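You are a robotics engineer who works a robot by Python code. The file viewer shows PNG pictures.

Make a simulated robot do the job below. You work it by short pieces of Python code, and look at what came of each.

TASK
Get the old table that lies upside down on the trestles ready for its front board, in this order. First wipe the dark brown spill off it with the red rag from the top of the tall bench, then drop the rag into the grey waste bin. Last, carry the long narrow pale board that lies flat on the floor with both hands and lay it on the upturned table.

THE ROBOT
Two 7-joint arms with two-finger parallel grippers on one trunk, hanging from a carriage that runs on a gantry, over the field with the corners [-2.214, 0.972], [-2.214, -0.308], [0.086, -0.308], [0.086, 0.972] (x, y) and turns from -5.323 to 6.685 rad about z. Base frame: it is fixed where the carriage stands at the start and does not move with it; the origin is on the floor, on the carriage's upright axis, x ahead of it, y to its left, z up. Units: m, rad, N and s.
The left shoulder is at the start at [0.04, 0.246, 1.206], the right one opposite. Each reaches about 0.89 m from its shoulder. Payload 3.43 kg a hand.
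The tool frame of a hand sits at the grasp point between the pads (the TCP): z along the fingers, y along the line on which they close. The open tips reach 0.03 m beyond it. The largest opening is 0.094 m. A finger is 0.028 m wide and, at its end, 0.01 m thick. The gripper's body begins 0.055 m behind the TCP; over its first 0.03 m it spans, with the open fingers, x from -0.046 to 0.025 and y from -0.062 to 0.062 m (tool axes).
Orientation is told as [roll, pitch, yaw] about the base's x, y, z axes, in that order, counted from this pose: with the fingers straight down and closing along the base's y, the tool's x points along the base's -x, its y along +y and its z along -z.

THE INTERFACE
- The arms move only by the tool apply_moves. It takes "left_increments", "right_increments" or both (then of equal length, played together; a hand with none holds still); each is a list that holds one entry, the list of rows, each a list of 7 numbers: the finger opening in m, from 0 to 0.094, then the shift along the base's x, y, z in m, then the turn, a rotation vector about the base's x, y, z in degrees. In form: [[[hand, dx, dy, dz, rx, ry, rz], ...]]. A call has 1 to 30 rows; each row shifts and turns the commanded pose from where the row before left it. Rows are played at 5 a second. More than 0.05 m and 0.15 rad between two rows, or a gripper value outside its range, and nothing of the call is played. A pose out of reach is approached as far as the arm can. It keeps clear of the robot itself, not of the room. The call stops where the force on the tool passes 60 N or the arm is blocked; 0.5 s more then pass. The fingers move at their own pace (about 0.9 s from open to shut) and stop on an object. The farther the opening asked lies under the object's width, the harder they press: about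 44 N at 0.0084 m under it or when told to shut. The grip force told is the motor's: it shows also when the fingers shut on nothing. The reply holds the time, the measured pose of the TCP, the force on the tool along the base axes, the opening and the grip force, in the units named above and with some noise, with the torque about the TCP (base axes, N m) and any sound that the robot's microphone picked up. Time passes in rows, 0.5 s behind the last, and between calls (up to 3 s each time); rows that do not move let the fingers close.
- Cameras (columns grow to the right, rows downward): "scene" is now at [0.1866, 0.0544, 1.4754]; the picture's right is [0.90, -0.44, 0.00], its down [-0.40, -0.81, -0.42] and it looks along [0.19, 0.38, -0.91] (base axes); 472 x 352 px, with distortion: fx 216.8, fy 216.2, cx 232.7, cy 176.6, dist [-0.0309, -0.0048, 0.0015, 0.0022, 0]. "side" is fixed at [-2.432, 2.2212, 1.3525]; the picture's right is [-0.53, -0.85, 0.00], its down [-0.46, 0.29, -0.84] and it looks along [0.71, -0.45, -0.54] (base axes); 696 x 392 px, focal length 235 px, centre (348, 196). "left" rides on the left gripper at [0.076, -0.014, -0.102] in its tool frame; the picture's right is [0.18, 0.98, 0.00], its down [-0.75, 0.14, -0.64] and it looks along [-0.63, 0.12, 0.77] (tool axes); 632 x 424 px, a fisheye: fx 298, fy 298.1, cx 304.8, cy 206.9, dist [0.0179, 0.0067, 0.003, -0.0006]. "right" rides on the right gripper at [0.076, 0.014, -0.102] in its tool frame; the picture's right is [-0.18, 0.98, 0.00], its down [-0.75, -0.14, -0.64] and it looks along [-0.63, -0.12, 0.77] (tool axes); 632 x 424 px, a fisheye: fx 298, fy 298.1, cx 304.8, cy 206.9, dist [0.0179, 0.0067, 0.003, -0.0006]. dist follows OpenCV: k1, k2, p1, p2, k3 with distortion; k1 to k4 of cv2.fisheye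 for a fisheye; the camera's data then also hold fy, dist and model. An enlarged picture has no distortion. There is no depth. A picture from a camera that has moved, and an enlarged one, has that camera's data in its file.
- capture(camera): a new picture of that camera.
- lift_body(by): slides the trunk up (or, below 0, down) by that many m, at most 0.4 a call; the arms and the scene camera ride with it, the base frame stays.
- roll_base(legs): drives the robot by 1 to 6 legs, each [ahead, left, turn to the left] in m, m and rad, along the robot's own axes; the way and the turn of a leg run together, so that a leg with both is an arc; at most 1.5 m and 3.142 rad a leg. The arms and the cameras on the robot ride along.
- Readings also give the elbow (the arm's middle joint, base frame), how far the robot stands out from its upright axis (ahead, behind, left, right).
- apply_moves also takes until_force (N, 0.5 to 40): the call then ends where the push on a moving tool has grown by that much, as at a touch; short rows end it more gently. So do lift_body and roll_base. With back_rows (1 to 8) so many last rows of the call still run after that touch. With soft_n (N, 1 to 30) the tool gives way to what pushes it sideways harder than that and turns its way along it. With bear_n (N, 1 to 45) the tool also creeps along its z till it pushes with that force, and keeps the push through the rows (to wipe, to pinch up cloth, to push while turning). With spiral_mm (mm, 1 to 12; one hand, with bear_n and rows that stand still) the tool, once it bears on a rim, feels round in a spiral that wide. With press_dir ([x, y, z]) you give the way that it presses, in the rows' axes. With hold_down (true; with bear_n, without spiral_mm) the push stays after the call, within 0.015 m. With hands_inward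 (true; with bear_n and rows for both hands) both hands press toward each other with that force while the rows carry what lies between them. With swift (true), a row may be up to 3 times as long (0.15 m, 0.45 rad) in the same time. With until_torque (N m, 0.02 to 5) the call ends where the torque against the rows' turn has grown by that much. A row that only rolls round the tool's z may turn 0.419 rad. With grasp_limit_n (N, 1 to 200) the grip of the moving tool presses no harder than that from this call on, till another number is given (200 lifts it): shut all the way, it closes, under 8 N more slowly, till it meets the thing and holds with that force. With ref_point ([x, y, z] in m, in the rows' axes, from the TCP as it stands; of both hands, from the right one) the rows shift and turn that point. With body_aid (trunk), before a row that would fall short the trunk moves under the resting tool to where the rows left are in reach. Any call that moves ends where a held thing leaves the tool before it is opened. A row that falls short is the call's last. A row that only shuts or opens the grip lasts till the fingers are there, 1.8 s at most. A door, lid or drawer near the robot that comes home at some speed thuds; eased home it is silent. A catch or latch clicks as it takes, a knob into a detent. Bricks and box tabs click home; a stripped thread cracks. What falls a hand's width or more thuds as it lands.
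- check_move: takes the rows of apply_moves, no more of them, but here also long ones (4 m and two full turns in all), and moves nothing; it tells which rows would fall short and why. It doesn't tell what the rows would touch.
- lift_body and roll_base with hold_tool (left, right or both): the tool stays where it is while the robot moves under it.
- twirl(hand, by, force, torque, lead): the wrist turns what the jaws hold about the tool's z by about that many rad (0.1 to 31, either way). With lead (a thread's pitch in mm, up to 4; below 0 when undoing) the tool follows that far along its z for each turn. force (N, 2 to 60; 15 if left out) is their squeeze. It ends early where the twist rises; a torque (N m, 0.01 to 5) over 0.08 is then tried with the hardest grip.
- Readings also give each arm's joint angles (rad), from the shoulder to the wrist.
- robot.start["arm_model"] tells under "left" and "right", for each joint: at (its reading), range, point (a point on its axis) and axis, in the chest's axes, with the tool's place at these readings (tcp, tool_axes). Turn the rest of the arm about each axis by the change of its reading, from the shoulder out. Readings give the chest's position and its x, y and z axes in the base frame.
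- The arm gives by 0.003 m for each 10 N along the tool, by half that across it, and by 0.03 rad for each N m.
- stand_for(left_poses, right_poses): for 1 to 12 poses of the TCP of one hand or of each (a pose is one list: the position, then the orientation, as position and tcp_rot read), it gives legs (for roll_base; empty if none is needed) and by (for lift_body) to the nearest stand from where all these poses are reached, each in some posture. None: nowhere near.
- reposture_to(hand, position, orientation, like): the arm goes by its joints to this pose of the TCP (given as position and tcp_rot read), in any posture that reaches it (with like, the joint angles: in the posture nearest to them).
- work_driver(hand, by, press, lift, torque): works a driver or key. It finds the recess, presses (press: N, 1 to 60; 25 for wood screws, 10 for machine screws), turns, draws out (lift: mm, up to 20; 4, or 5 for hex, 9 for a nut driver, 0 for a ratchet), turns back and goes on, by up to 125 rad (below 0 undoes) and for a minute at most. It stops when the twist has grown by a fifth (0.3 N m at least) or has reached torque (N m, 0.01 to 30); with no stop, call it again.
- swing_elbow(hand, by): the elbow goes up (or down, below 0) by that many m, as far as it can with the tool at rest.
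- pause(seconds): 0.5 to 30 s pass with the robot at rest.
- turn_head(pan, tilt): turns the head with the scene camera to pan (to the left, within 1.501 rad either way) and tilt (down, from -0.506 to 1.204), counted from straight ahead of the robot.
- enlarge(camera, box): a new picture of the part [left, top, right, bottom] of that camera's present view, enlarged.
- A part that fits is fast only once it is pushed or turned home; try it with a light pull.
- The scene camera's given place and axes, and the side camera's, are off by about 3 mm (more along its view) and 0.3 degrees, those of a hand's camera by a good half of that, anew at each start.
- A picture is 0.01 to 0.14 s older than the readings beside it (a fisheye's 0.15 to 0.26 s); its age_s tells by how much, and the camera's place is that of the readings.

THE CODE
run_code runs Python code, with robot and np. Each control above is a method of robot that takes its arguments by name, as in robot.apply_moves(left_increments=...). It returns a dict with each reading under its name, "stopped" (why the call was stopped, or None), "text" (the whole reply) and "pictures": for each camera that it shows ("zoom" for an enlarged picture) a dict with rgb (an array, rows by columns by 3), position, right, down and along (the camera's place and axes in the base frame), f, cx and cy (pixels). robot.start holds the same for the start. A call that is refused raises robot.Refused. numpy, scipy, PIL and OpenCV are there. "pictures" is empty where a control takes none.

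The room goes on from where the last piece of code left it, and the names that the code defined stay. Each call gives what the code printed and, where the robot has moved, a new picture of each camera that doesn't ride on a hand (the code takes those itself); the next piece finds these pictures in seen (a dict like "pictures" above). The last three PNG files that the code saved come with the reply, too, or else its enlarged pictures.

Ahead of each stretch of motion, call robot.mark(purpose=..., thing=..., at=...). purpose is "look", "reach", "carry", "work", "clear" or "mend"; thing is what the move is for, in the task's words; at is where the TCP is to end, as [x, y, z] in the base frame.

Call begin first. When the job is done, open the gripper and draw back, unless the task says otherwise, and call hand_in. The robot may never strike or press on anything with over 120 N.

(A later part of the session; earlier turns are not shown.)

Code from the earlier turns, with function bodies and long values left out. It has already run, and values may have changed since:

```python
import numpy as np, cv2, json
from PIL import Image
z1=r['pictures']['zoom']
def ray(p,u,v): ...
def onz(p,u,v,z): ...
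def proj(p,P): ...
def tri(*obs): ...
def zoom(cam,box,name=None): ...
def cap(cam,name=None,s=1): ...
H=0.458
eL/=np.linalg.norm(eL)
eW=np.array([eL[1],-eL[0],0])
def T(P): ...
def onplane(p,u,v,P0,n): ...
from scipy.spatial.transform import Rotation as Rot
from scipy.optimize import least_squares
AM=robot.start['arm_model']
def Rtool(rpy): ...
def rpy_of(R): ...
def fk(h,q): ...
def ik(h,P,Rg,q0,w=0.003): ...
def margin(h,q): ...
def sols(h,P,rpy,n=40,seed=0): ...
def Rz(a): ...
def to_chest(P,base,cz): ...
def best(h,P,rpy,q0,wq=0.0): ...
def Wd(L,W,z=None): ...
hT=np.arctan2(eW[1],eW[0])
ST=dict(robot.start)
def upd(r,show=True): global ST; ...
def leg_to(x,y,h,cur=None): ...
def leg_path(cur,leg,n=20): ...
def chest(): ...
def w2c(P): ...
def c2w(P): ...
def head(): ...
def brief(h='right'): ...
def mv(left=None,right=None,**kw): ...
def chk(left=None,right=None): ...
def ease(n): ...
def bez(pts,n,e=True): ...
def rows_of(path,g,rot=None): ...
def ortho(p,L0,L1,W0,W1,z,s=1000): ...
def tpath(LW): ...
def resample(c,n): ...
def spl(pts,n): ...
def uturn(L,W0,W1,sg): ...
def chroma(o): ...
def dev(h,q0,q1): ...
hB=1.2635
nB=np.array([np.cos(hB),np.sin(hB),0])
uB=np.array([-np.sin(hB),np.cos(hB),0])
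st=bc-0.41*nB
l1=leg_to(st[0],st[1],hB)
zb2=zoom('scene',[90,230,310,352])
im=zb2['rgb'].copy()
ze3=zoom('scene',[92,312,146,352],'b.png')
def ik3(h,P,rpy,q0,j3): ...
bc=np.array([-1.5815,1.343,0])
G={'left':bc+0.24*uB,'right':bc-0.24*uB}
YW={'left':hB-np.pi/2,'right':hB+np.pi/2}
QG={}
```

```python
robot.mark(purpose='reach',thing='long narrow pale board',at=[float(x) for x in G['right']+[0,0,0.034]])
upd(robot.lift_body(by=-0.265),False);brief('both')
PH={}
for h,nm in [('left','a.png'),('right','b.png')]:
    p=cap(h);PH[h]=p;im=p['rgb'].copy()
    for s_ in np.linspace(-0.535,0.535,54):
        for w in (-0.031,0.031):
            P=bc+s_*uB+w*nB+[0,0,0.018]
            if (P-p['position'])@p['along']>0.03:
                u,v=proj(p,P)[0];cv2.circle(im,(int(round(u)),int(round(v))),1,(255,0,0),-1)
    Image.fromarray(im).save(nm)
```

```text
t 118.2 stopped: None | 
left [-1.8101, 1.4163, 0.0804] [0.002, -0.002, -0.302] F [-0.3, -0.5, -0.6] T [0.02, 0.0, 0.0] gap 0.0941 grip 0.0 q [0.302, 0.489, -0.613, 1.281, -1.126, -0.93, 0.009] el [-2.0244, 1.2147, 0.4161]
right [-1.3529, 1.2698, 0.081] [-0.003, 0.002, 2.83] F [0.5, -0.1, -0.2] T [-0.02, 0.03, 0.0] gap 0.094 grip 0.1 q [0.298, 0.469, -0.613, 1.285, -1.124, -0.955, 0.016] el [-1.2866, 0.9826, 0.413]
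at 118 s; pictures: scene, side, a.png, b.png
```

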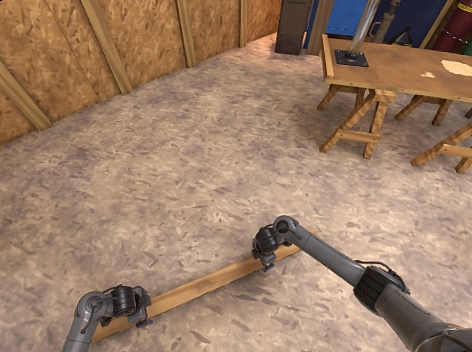

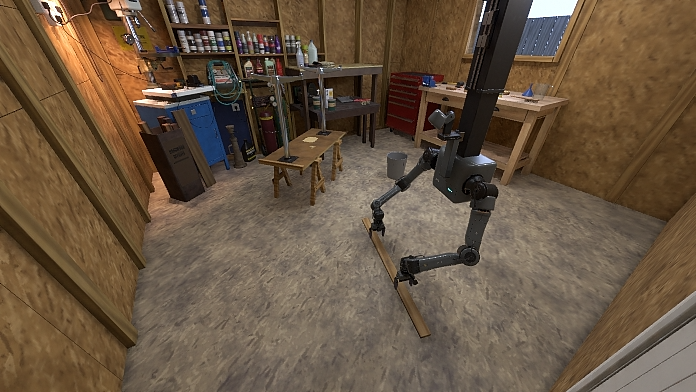

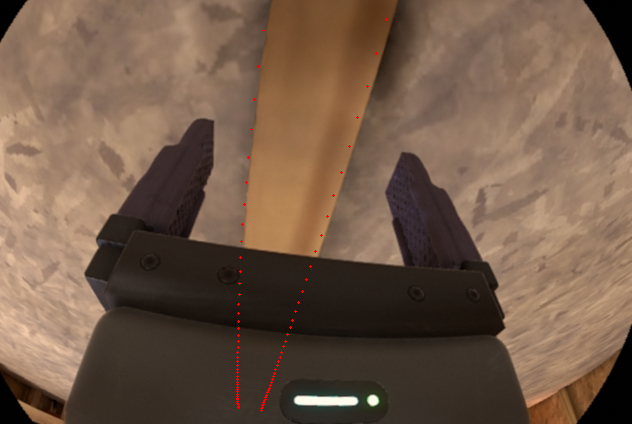

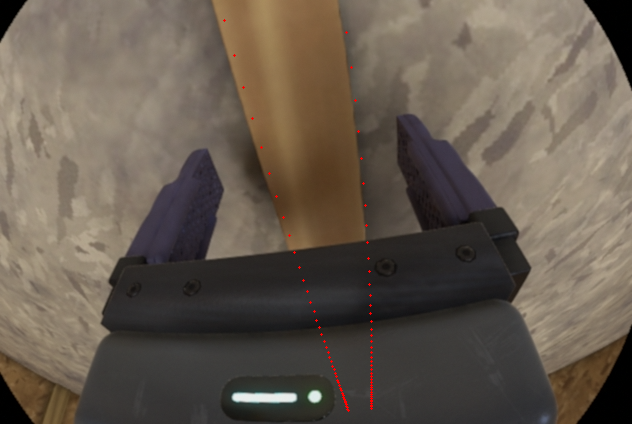

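```python
off={}
for h,uvs in [('left',[(256,120),(364,120),(248,200),(335,200)]),('right',[(249,120),(356,120),(274,200),(362,200)])]:
    w=[(onz(PH[h],*uv,0.018)-bc)@nB for uv in uvs];off[h]=np.mean(w);print(h,np.array(w),off[h])
RW={}
for h in ['left','right']:
    P0=np.array(ST[h+'_position']);P1=G[h]+off[h]*nB+[0,0,0.0345]
    RW[h]=rows_of(bez([P0,P1],7),0.094)
if 'short' not in chk(**RW):
    mv(**RW,until_force=8);brief('both')
    cap('left','a.png');cap('right','b.png');_=zoom('side',[385,262,425,298],'c.png')
```

```text
left [-0.0284  0.0355 -0.0282  0.0333] 0.0030615385078001647
right [ 0.0332 -0.0303  0.0334 -0.0291] 0.0017990003820548706
every row is in reach
t 120.8 stopped: None | 
left [-1.8091, 1.4163, 0.0361] [0.002, -0.002, -0.302] F [-0.9, 0.0, 0.4] T [-0.02, 0.02, 0.03] gap 0.0941 grip 0.0 q [0.326, 0.456, -0.7, 1.121, -0.927, -0.853, -0.145] el [-2.0118, 1.2193, 0.4124]
right [-1.3528, 1.2733, 0.0341] [-0.001, 0.002, 2.83] F [0.8, 0.4, -0.4] T [-0.01, 0.01, 0.0] gap 0.094 grip 0.0 q [0.33, 0.433, -0.709, 1.112, -0.915, -0.869, -0.147] el [-1.295, 0.9949, 0.4091]
at 121 s; pictures: scene, side, a.png, b.png, c.png
```

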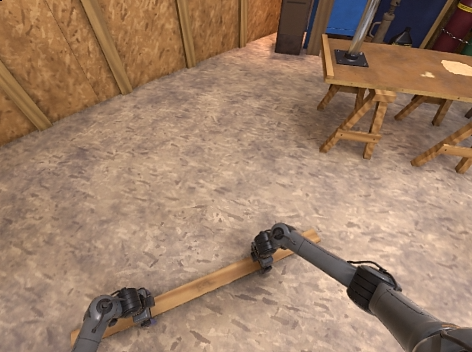

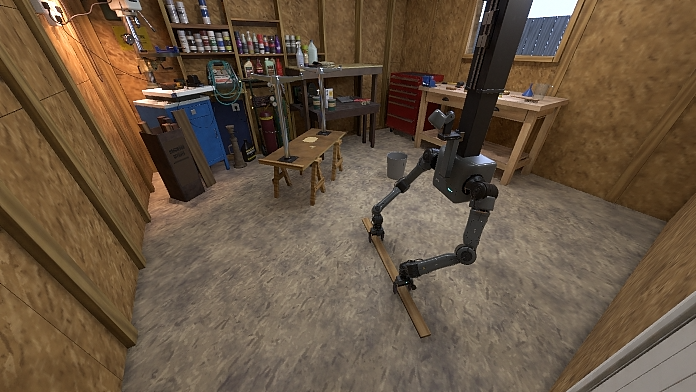

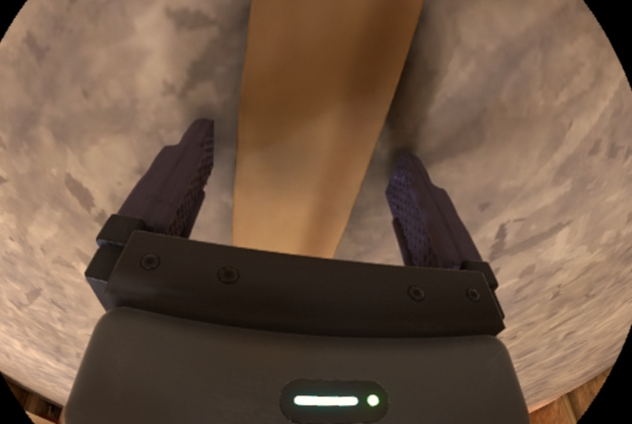

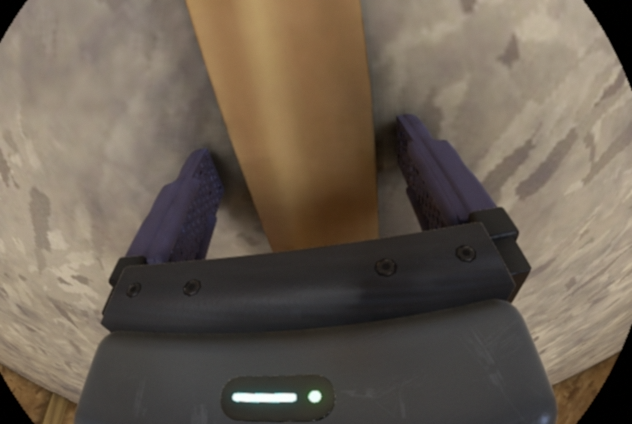

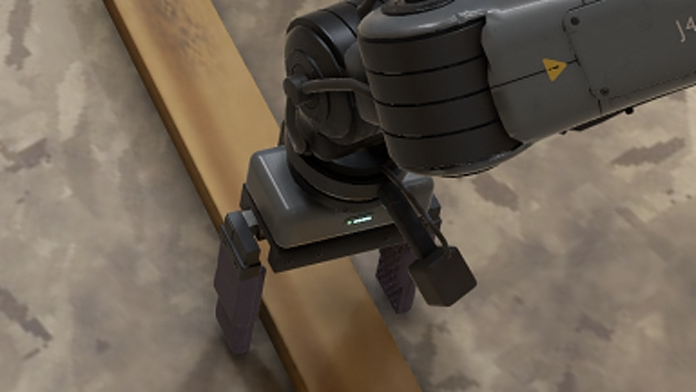

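```python
mv(left=[[0.075,0,0,-0.002,0,0,0],[0,0,0,0,0,0,0]],right=[[0.075,0,0,0,0,0,0],[0,0,0,0,0,0,0]]);brief('both')
GZ={h:np.array(ST[h+'_position']) for h in ['left','right']}
cap('left','a.png');cap('right','b.png')
up=rows_of(bez([[0,0,0],[0,0,0.125]],9),0.0)
_=chk(left=up,right=up)
```

```text
t 122.2 stopped: None | 
left [-1.8094, 1.4184, 0.0329] [0.0, -0.002, -0.304] F [0.4, 1.5, -0.4] T [-0.62, 0.11, 0.02] gap 0.0636 grip 43.8 q [0.33, 0.45, -0.707, 1.105, -0.916, -0.848, -0.157] el [-2.008, 1.2192, 0.4137]
right [-1.353, 1.2729, 0.034] [-0.001, 0.002, 2.832] F [-0.8, -0.6, -0.1] T [0.59, -0.24, 0.06] gap 0.0638 grip 43.8 q [0.33, 0.433, -0.709, 1.112, -0.916, -0.871, -0.147] el [-1.295, 0.9949, 0.4091]
every row is in reach
at 122 s; pictures: scene, side, a.png, b.png
```

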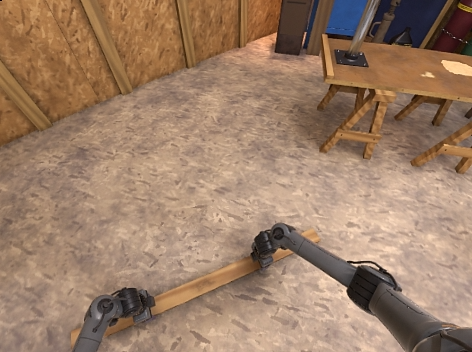

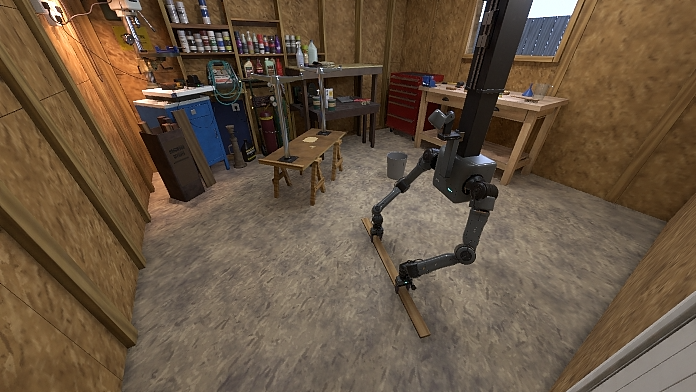

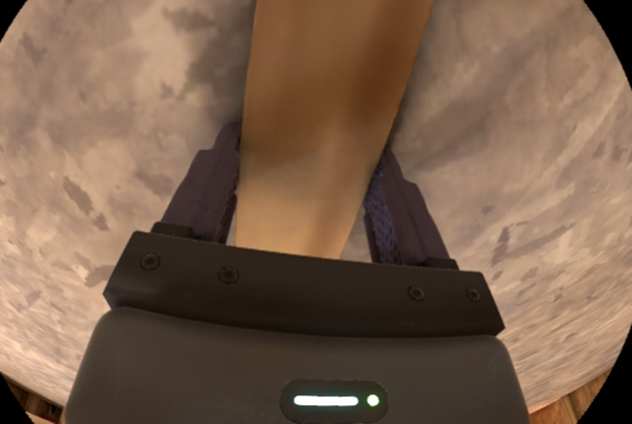

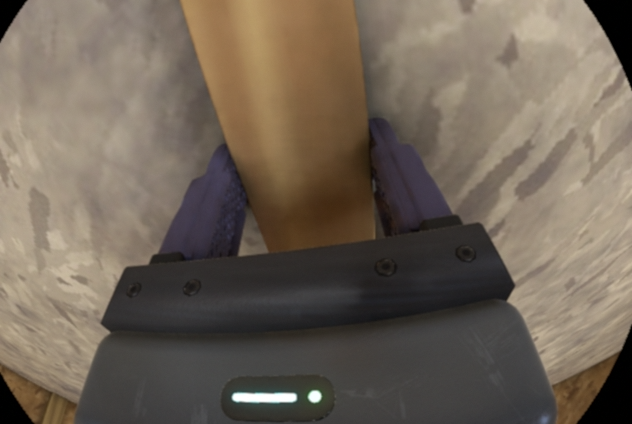

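```python
robot.mark(purpose='carry',thing='long narrow pale board',at=[float(x) for x in Wd(0.25,0.075,H+0.034)])
up=rows_of(bez([[0,0,0],[0,0,0.125]],10),0.0)
mv(left=up,right=up);brief('both')
if ST['stopped'] is None and min(ST['left_finger_gap'],ST['right_finger_gap'])>0.06:
    upd(robot.lift_body(by=0.4),False);brief('both')
cap('left','a.png');cap('right','b.png');zc=zoom('side',[340,140,520,330],'c.png')
```

```text
t 124.7 stopped: None | 
left [-1.8096, 1.4174, 0.1581] [0.001, 0.002, -0.309] F [1.9, -1.7, -2.5] T [0.02, 0.08, -0.04] gap 0.0635 grip 44.1 q [0.424, 0.59, -0.698, 1.487, -1.459, -0.855, 0.421] el [-2.0458, 1.2486, 0.4435]
right [-1.3545, 1.2713, 0.1577] [0.001, -0.001, 2.83] F [-2.0, 1.0, -3.1] T [0.06, 0.04, -0.04] gap 0.0638 grip 43.2 q [0.457, 0.592, -0.768, 1.497, -1.443, -0.833, 0.476] el [-1.242, 1.0033, 0.4473]
t 129.9 stopped: None | 
left [-1.8104, 1.4184, 0.5593] [0.001, -0.002, -0.308] F [0.7, 0.1, -2.9] T [0.0, 0.04, 0.03] gap 0.0635 grip 44.4 q [0.421, 0.59, -0.695, 1.487, -1.452, -0.855, 0.415] el [-2.0435, 1.2459, 0.8451]
right [-1.3534, 1.272, 0.5578] [-0.004, 0.001, 2.833] F [-0.7, 0.0, -2.5] T [0.01, 0.04, -0.06] gap 0.0638 grip 43.7 q [0.454, 0.59, -0.761, 1.496, -1.445, -0.838, 0.471] el [-1.2453, 1.0047, 0.8475]
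at 130 s; pictures: scene, side, a.png, b.png, c.png
```

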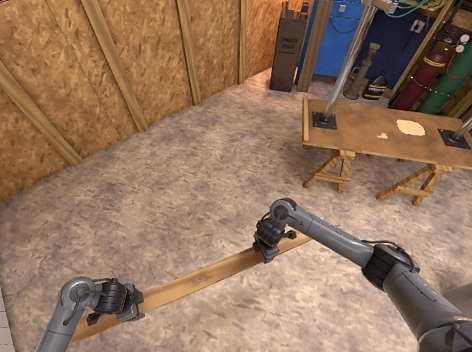

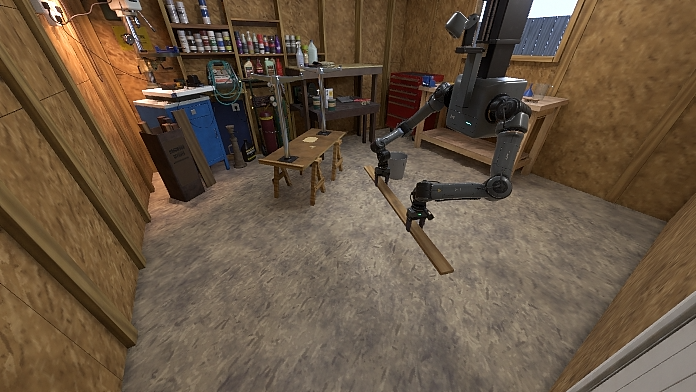

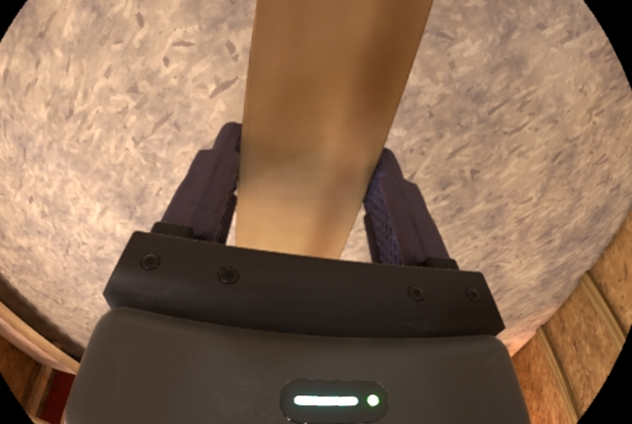

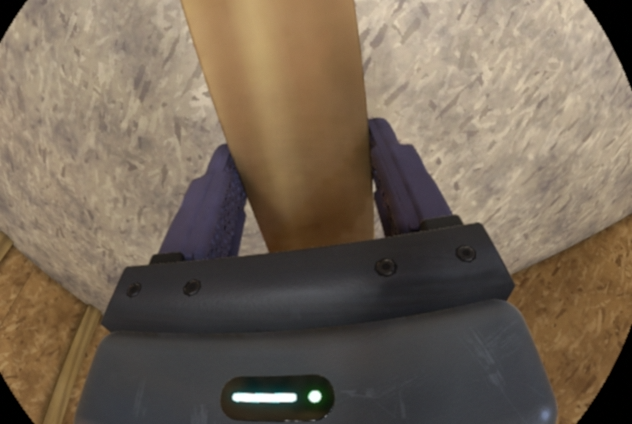

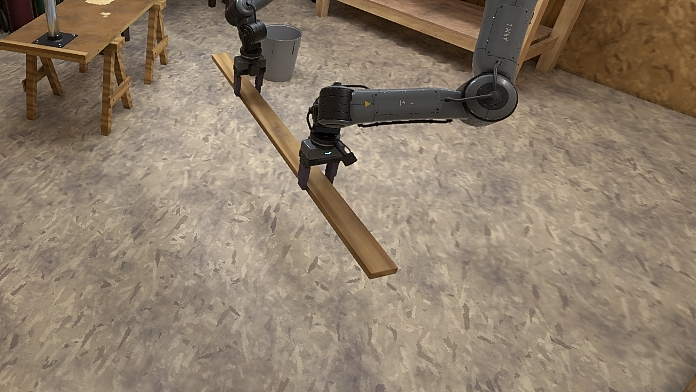

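```python
def cur_base(): return np.array([*ST['chest position'][:2],head()])
def board_now():
    l,r=np.array(ST['left_position']),np.array(ST['right_position']);u=(l-r)/np.linalg.norm(l-r);return (l+r)/2,u
cB,uu=board_now();cBc=w2c(cB);dh=np.arctan2(uu[1],uu[0])-np.pi/2-head();print(cBc,dh)
def stand_at(L,W):
    h=hT-dh;P=Wd(L,W)-Rz(h)@cBc;return (P[0],P[1],h)
cur=cur_base();l1=leg_to(*stand_at(0.49,-0.2),cur=cur)
ok=True
for b in leg_path(cur,l1,8):
    e=[T(Rz(b[2])@(cBc+[0,s_,0])+[b[0],b[1],0])[:2] for s_ in (0.535,-0.535)];print(b,e)
    ok&=max(e[0][1],e[1][1])<-0.05 and b[1]<0.97
if ok:
    upd(robot.roll_base(legs=[l1]),False);brief('both')
    cB,uu=board_now();print(T(cB),uu@eW)
    zp=zoom('scene',[70,90,400,300],'a.png');zq=zoom('side',[255,90,385,190],'b.png')
```

```text
[ 0.4123  0.0055 -0.5436] -0.003765227135235527
[-1.7009  0.9506  1.2645] [array([ 1.8738, -1.148 ]), array([ 0.9895, -0.5456])]
[-1.5686  0.9542  1.1796] [array([ 1.7893, -0.9843]), array([ 0.8571, -0.459 ])]
[-1.4364  0.9466  1.0947] [array([ 1.6912, -0.8284]), array([ 0.7178, -0.384 ])]
[-1.3053  0.9278  1.0098] [array([ 1.5803, -0.6814]), array([ 0.5727, -0.3211])]
[-1.1764  0.8979  0.9249] [array([ 1.4572, -0.5443]), array([ 0.4228, -0.2708])]
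[-1.0504  0.8573  0.84  ] [array([ 1.323 , -0.4181]), array([ 0.2691, -0.2333])]
[-0.9283  0.806   0.7551] [array([ 1.1786, -0.3037]), array([ 0.1128, -0.209 ])]
[-0.811   0.7447  0.6702] [array([ 1.025, -0.202]), array([-0.045, -0.198])]
t 135.1 stopped: None | 
left [-0.6428, 1.2024, 0.5589] [0.001, -0.002, -0.902] F [1.8, -2.4, -3.8] T [-0.04, -0.03, 0.01] gap 0.0635 grip 43.8 q [0.421, 0.59, -0.695, 1.489, -1.456, -0.855, 0.417] el [-0.9317, 1.1967, 0.8469]
right [-0.3466, 0.8275, 0.56] [-0.002, -0.001, 2.24] F [-1.5, 1.9, -2.1] T [0.08, 0.11, -0.05] gap 0.0638 grip 43.3 q [0.454, 0.59, -0.761, 1.499, -1.447, -0.838, 0.475] el [-0.4057, 0.5442, 0.8469]
[ 0.4999 -0.1966  0.5595] -0.0021940060673551576
at 135 s; pictures: scene, side, a.png, b.png
```

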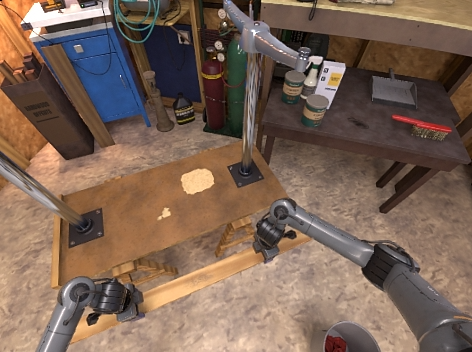

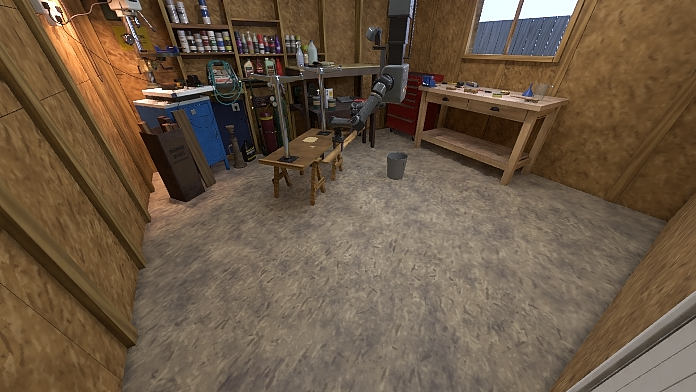

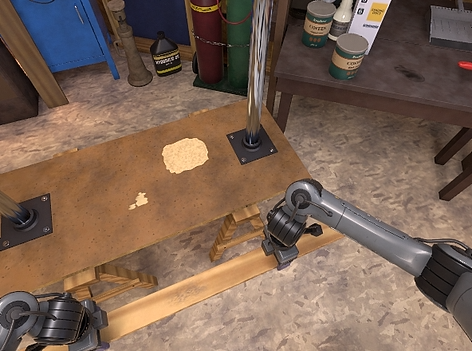

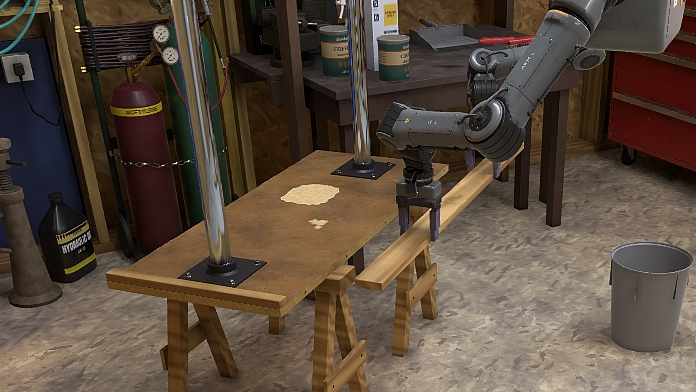

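```python
print('left end',[T(onz(zq,*uv,0.544)) for uv in [(355,279),(382,284)]])
print('batten',[T(onz(zq,*uv,0.476)) for uv in [(280,301),(286,295)]])
X,e=tri((zp,272,76),(zq,338,100));print('low bench corner',X,T(X),e)
cur=cur_base();cB,uu=board_now();cBc=w2c(cB);dh=np.arctan2(uu[1],uu[0])-np.pi/2-head()
l2=leg_to(*stand_at(0.49,0.075),cur=cur);print(l2)
if T(X)[1]>0.16 or T(X)[0]<-0.1:
    upd(robot.roll_base(legs=[l2]),False);brief('both')
    cB,uu=board_now();print(T(cB),uu@eW,T(ST['left_elbow']),T(ST['right_elbow']))
    zq=zoom('side',[258,115,358,185],'b.png');pl=cap('left','a.png');zq2=zoom('side',[280,148,320,176],'c.png')
```

```text
left end [array([ 1.0391, -0.1718,  0.544 ]), array([ 1.0429, -0.2352,  0.544 ])]
batten [array([1.0629, 0.0005, 0.476 ]), array([1.0317, 0.0028, 0.476 ])]
low bench corner [0.264  0.9679 0.6232] [-0.0061  0.3707  0.6232] [0.0032916731611933466, 0.0032916731611934143]
[0.27139668526033073, -0.009999515832953379, -0.0021940136421262357]
t 137.5 stopped: None | 
left [-0.4245, 1.3632, 0.558] [0.001, -0.001, -0.901] F [0.0, -1.1, -2.8] T [0.24, -0.16, -0.07] gap 0.0635 grip 43.9 q [0.421, 0.59, -0.695, 1.487, -1.456, -0.855, 0.417] el [-0.7113, 1.3547, 0.8458]
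right [-0.1287, 0.9893, 0.5591] [0.0, -0.001, 2.238] F [-0.8, 0.2, -2.3] T [-0.13, 0.22, -0.1] gap 0.0638 grip 43.7 q [0.454, 0.59, -0.761, 1.499, -1.447, -0.838, 0.475] el [-0.1842, 0.7048, 0.849]
[0.4918 0.0746 0.5586] -0.0028359940079153508 [ 0.9008 -0.1568  0.8458] [ 0.0641 -0.1442  0.849 ]
at 138 s; pictures: scene, side, b.png, a.png, c.png
```

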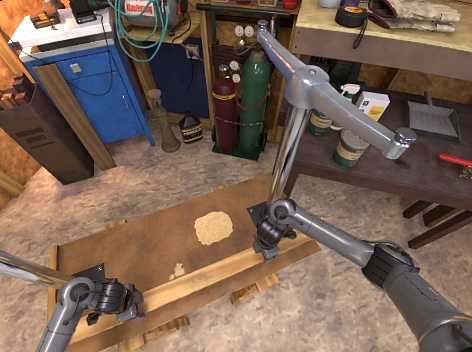

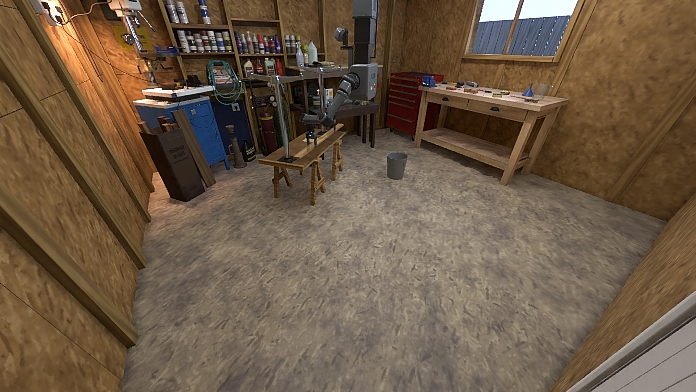

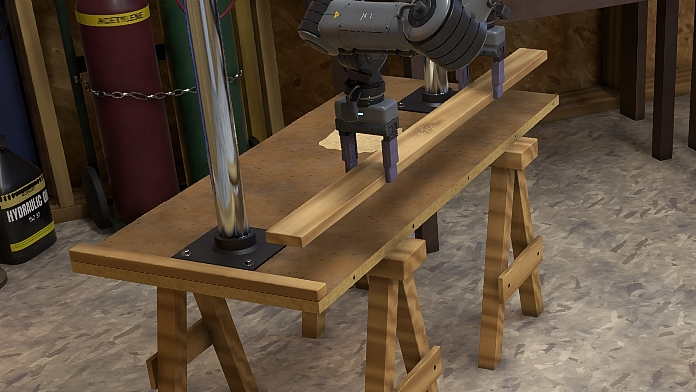

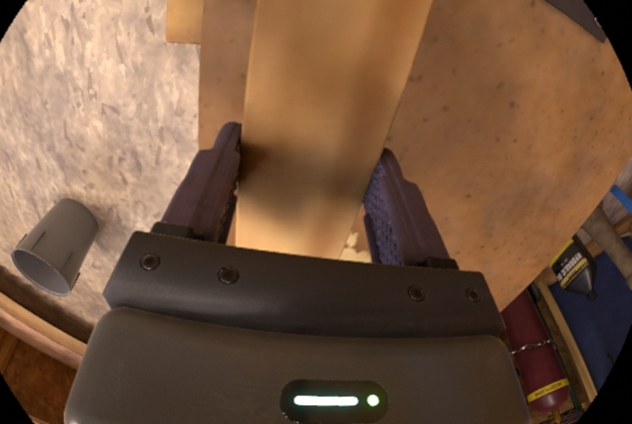

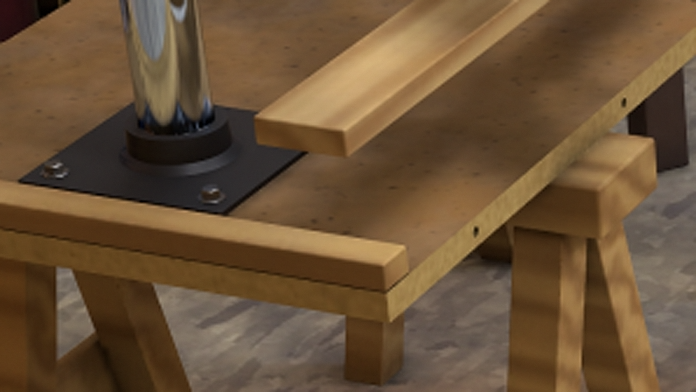

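```python
print('left end',[T(onz(zq2,*uv,0.543)) for uv in [(255,117),(345,131)]])
print('left end by W',T(onplane(zq2,345,131,Wd(0,0.041),eW)),T(onplane(zq2,347,157,Wd(0,0.041),eW)))
print('batten',[T(onplane(zq2,*uv,Wd(0,0),eW)) for uv in [(406,247),(408,273),(385,263),(386,292)]])
print('right end',[T(onz(zq,*uv,0.543)) for uv in [(519,48),(547,52)]])
zl=zoom('scene',[30,290,120,352],'a.png')
```

```text
left end [array([1.0287, 0.1014, 0.543 ]), array([1.029 , 0.0388, 0.543 ])]
left end by W [1.0254 0.041  0.5412] [1.0266 0.041  0.5246]
batten [array([1.0376, 0.    , 0.4755]), array([1.0386, 0.    , 0.4583]), array([ 1.0638, -0.    ,  0.4766]), array([ 1.0664, -0.    ,  0.4583])]
right end [array([-0.028 ,  0.1013,  0.543 ]), array([-0.02  ,  0.0334,  0.543 ])]
at 138 s; pictures: a.png
```

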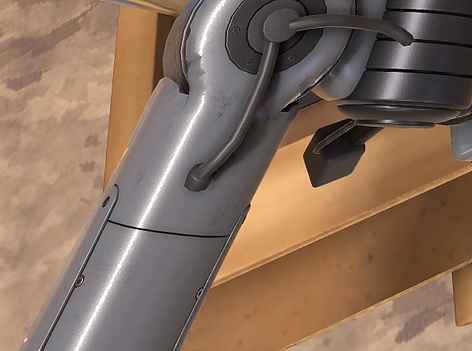

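```python
robot.mark(purpose='carry',thing='long narrow pale board',at=[float(x) for x in Wd(0.25,0.075,H+0.034)])
dn=rows_of(bez([[0,0,0],-0.003*eL+[0,0,-0.056]],8),0.0)
if 'short' not in chk(left=dn,right=dn):
    mv(left=dn,right=dn);brief('both')
    if max(ST['left_ft_force'][2],ST['right_ft_force'][2])<-0.5:
        d2=[[0,0,0,-0.002,0,0,0]]*9
        mv(left=d2,right=d2,until_force=5);brief('both')
    zq=zoom('side',[258,115,358,185],'b.png');zq2=zoom('side',[280,148,320,176],'c.png')
```

```text
every row is in reach
t 139.5 stopped: None | 
left [-0.4222, 1.3631, 0.5017] [0.002, -0.001, -0.901] F [-1.7, 2.7, -3.0] T [-0.21, 0.47, 0.11] gap 0.0635 grip 44.2 q [0.461, 0.595, -0.89, 1.346, -1.178, -0.773, 0.264] el [-0.707, 1.3587, 0.847]
right [-0.1256, 0.9853, 0.5026] [-0.002, 0.001, 2.238] F [1.8, -2.2, -3.4] T [0.21, -0.46, 0.02] gap 0.0638 grip 43.8 q [0.492, 0.6, -0.955, 1.356, -1.168, -0.75, 0.316] el [-0.1816, 0.7084, 0.8503]
t 140.8 stopped: stopped in row 4 (right hand): the force on the tool changed by as much as was asked; the commanded pose now lies on the row's line, as far along as the tool got | 
left [-0.421, 1.3623, 0.4959] [0.001, -0.002, -0.903] F [-2.0, 0.7, -4.0] T [0.19, -0.56, -0.15] gap 0.0635 grip 44.8 q [0.459, 0.59, -0.895, 1.328, -1.157, -0.768, 0.243] el [-0.7053, 1.3549, 0.8454]
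right [-0.126, 0.9855, 0.4974] [0.0, 0.002, 2.239] F [2.1, -1.1, -0.6] T [-0.51, 0.39, -0.19] gap 0.0638 grip 43.9 q [0.49, 0.597, -0.96, 1.346, -1.155, -0.752, 0.307] el [-0.1847, 0.7134, 0.8512]
at 141 s; pictures: scene, side, b.png, c.png
```

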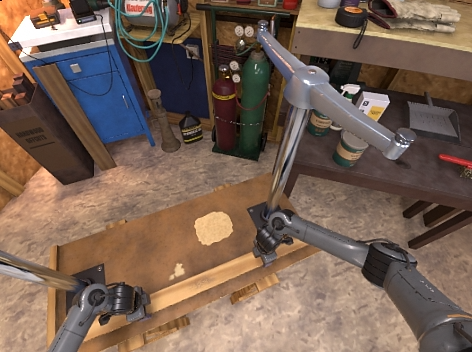

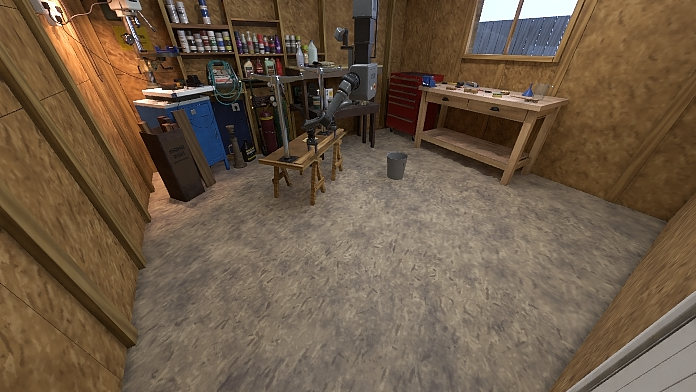

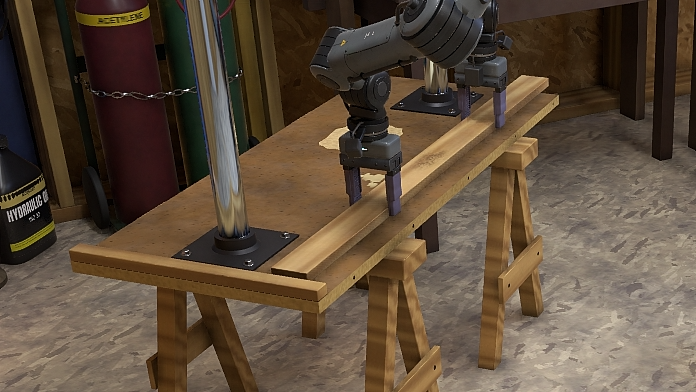

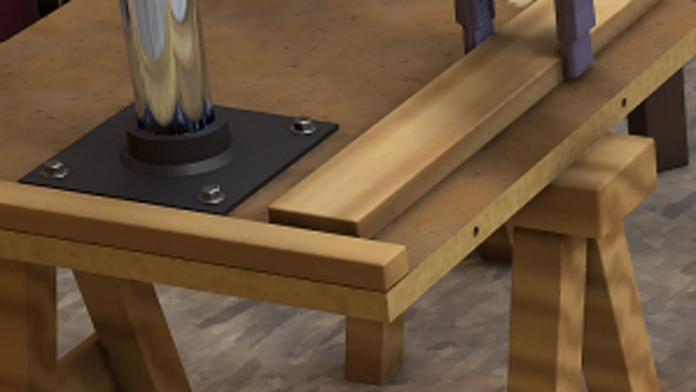

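```python
d2=[[0,0,0,-0.0015,0,0,0]]*5
mv(left=d2,right=d2,until_force=9);brief('both')
zq2=zoom('side',[280,148,320,176],'c.png')
```

```text
t 141.9 stopped: stopped in row 3 (right hand): the force on the tool changed by as much as was asked; the commanded pose now lies on the row's line, as far along as the tool got | 
left [-0.4215, 1.3629, 0.4966] [0.0, -0.002, -0.906] F [-0.7, 1.8, -3.3] T [-0.43, 0.45, -0.04] gap 0.0635 grip 43.6 q [0.463, 0.588, -0.895, 1.325, -1.159, -0.768, 0.243] el [-0.704, 1.3591, 0.8439]
right [-0.1256, 0.9855, 0.4974] [0.0, 0.001, 2.237] F [0.8, -0.5, -2.4] T [0.28, -0.52, -0.01] gap 0.0638 grip 43.4 q [0.49, 0.597, -0.958, 1.344, -1.155, -0.75, 0.307] el [-0.1819, 0.709, 0.8493]
at 142 s; pictures: scene, side, c.png
```

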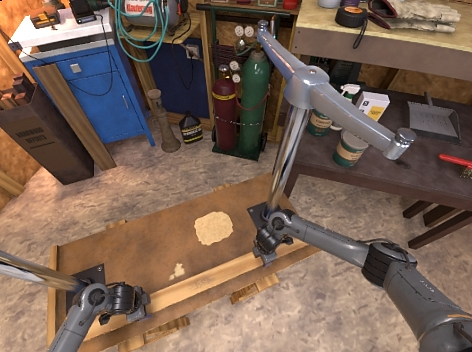

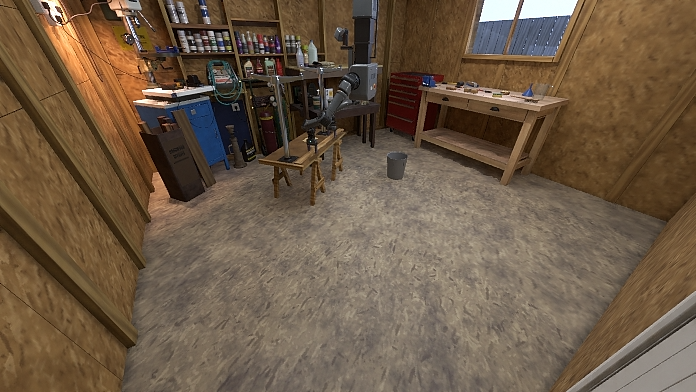

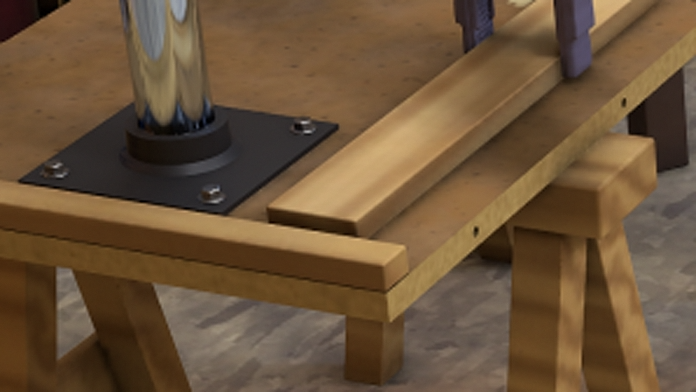

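```python
d2=[[0,0,0,-0.0015,0,0,0],[0,0,0,-0.001,0,0,0],[0,0,0,-0.001,0,0,0]]+[[0,0,0,0,0,0,0]]*3
mv(left=d2,right=d2);brief('both')
zq2=zoom('side',[280,148,320,176],'c.png');_=zoom('side',[315,122,355,150],'b.png')
```

```text
t 143.2 stopped: None | 
left [-0.4214, 1.363, 0.4966] [-0.001, 0.0, -0.905] F [-2.6, -0.1, 5.7] T [0.24, -0.45, -0.13] gap 0.0635 grip 43.8 q [0.463, 0.586, -0.895, 1.323, -1.157, -0.768, 0.241] el [-0.704, 1.3591, 0.8439]
right [-0.1253, 0.9853, 0.4971] [0.002, 0.001, 2.239] F [-0.3, 0.0, 3.9] T [-0.51, 0.4, -0.23] gap 0.0638 grip 43.6 q [0.492, 0.595, -0.958, 1.34, -1.157, -0.749, 0.305] el [-0.1828, 0.7091, 0.8505]
at 143 s; pictures: scene, side, c.png, b.png
```

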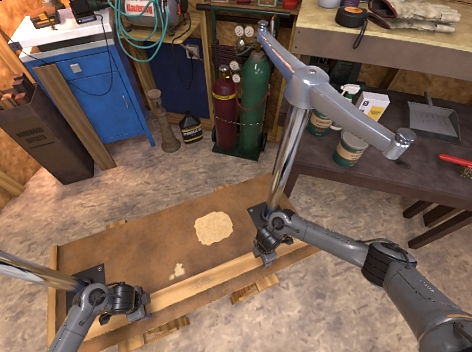

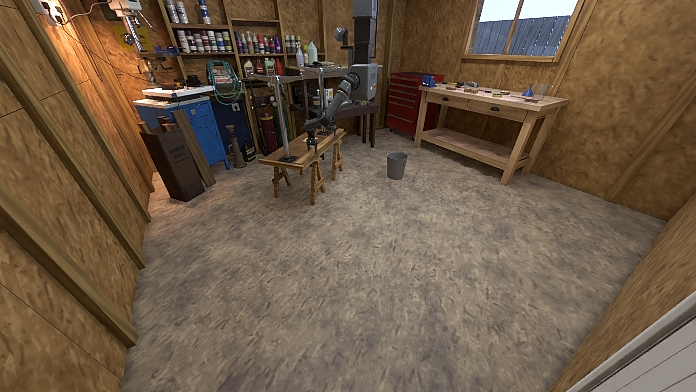

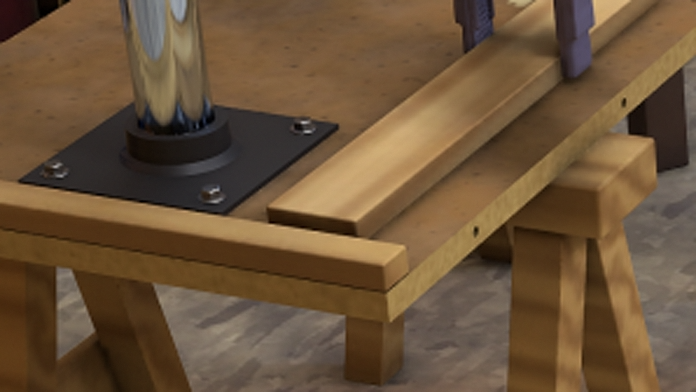

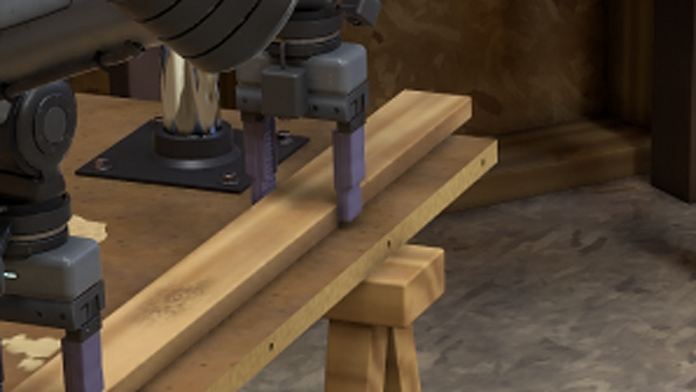

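```python
back=rows_of(bez([[0,0,0],[0,0,0.07],[0,0,0.085]-0.02*eW,[0,0,0.085]-0.17*eW],13),0.094)
t=chk(left=back,right=back)
robot.mark(purpose='clear',thing='long narrow pale board',at=[float(x) for x in np.array(ST['right_position'])+[0,0,0.087]-0.17*eW])
op=[[0.094,0,0,0.0015,0,0,0],[0.094,0,0,0,0,0,0]]
mv(left=op,right=op);brief('both')
if 'short' not in t and min(ST['left_finger_gap'],ST['right_finger_gap'])>0.085:
    mv(left=back,right=back);brief('both')
zq=zoom('side',[255,112,365,188],'b.png');_=zoom('scene',[30,150,350,352],'a.png');zq2=zoom('side',[280,148,320,176],'c.png')
```

```text
every row is in reach
t 144.2 stopped: None | 
left [-0.4209, 1.3614, 0.4961] [-0.001, 0.0, -0.905] F [-0.3, -1.0, -1.0] T [-0.01, -0.04, 0.02] gap 0.0937 grip 0.0 q [0.461, 0.588, -0.897, 1.323, -1.154, -0.768, 0.239] el [-0.704, 1.3591, 0.8439]
right [-0.127, 0.9866, 0.4969] [0.002, 0.001, 2.239] F [0.7, 0.0, -0.6] T [0.01, 0.01, 0.02] gap 0.0936 grip 0.1 q [0.492, 0.593, -0.96, 1.337, -1.154, -0.749, 0.302] el [-0.1825, 0.7121, 0.8522]
t 147.3 stopped: None | 
left [-0.5553, 1.2576, 0.5807] [0.001, 0.0, -0.905] F [0.5, 0.3, -0.3] T [0.0, 0.02, -0.01] gap 0.0937 grip 0.0 q [0.452, 0.981, -1.23, 2.082, -1.216, -0.789, 0.836] el [-0.8002, 1.4063, 0.918]
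right [-0.2592, 0.8812, 0.5822] [0.002, 0.001, 2.239] F [0.9, 0.2, -0.6] T [0.03, 0.01, -0.03] gap 0.0936 grip 0.0 q [0.517, 0.958, -1.306, 2.091, -1.234, -0.791, 0.913] el [-0.1587, 0.6169, 0.9159]
at 147 s; pictures: scene, side, b.png, a.png, c.png
```

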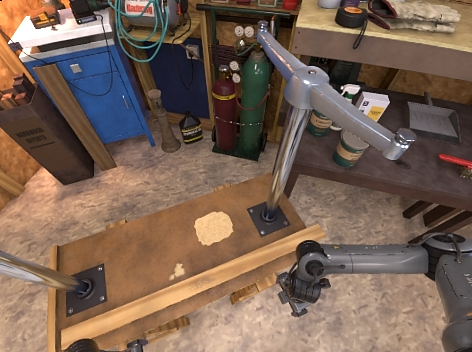

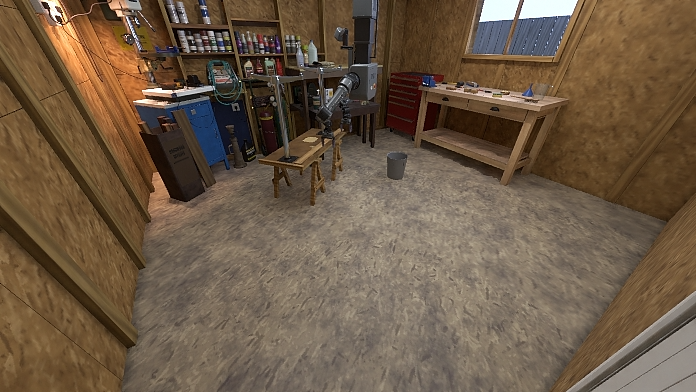

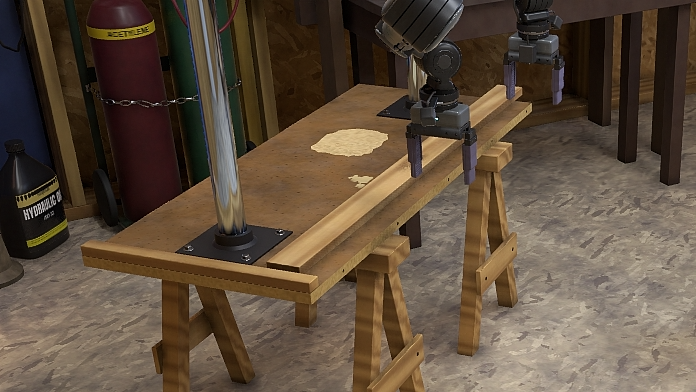

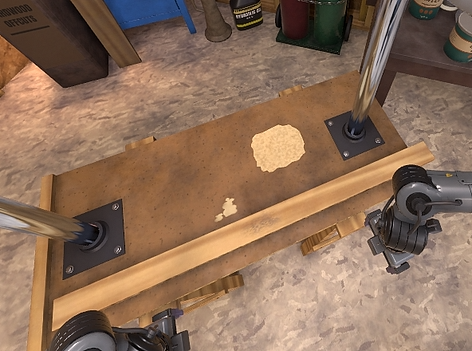

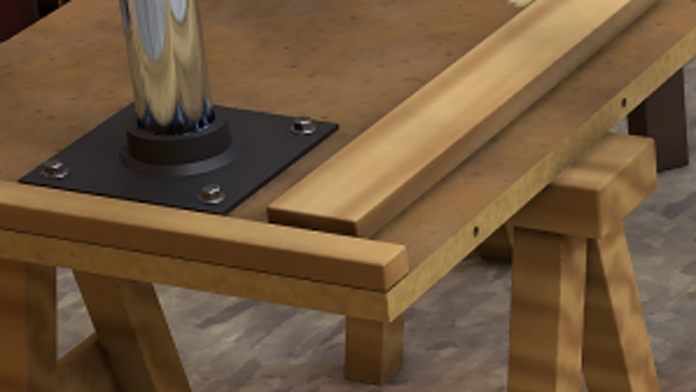

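```python
_=zoom('scene',[35,295,115,352],'a.png')
zz=zoom('side',[240,50,420,210])
Image.fromarray(np.r_[zz['rgb'],np.clip(np.abs(zz['rgb'].astype(int)-z1['rgb'].astype(int))*3,0,255).astype(np.uint8)]).save('b.png')
_=zoom('scene',[135,215,245,305],'c.png')
```

```text
at 147 s; pictures: a.png, b.png, c.png
```

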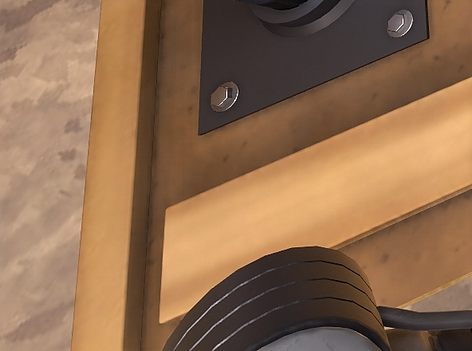

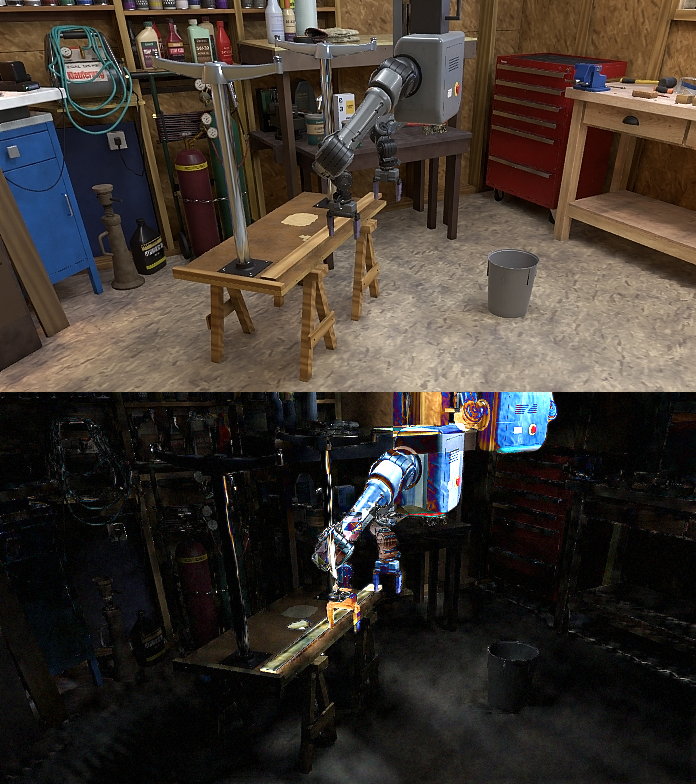

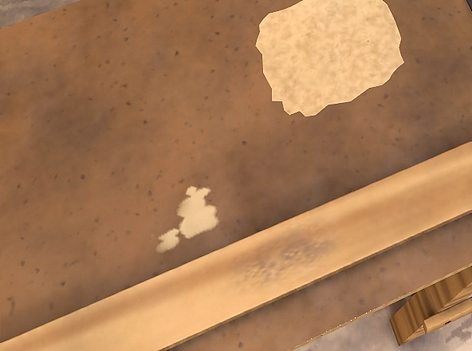

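Request:
hand_in()

```text
Handed in.
```

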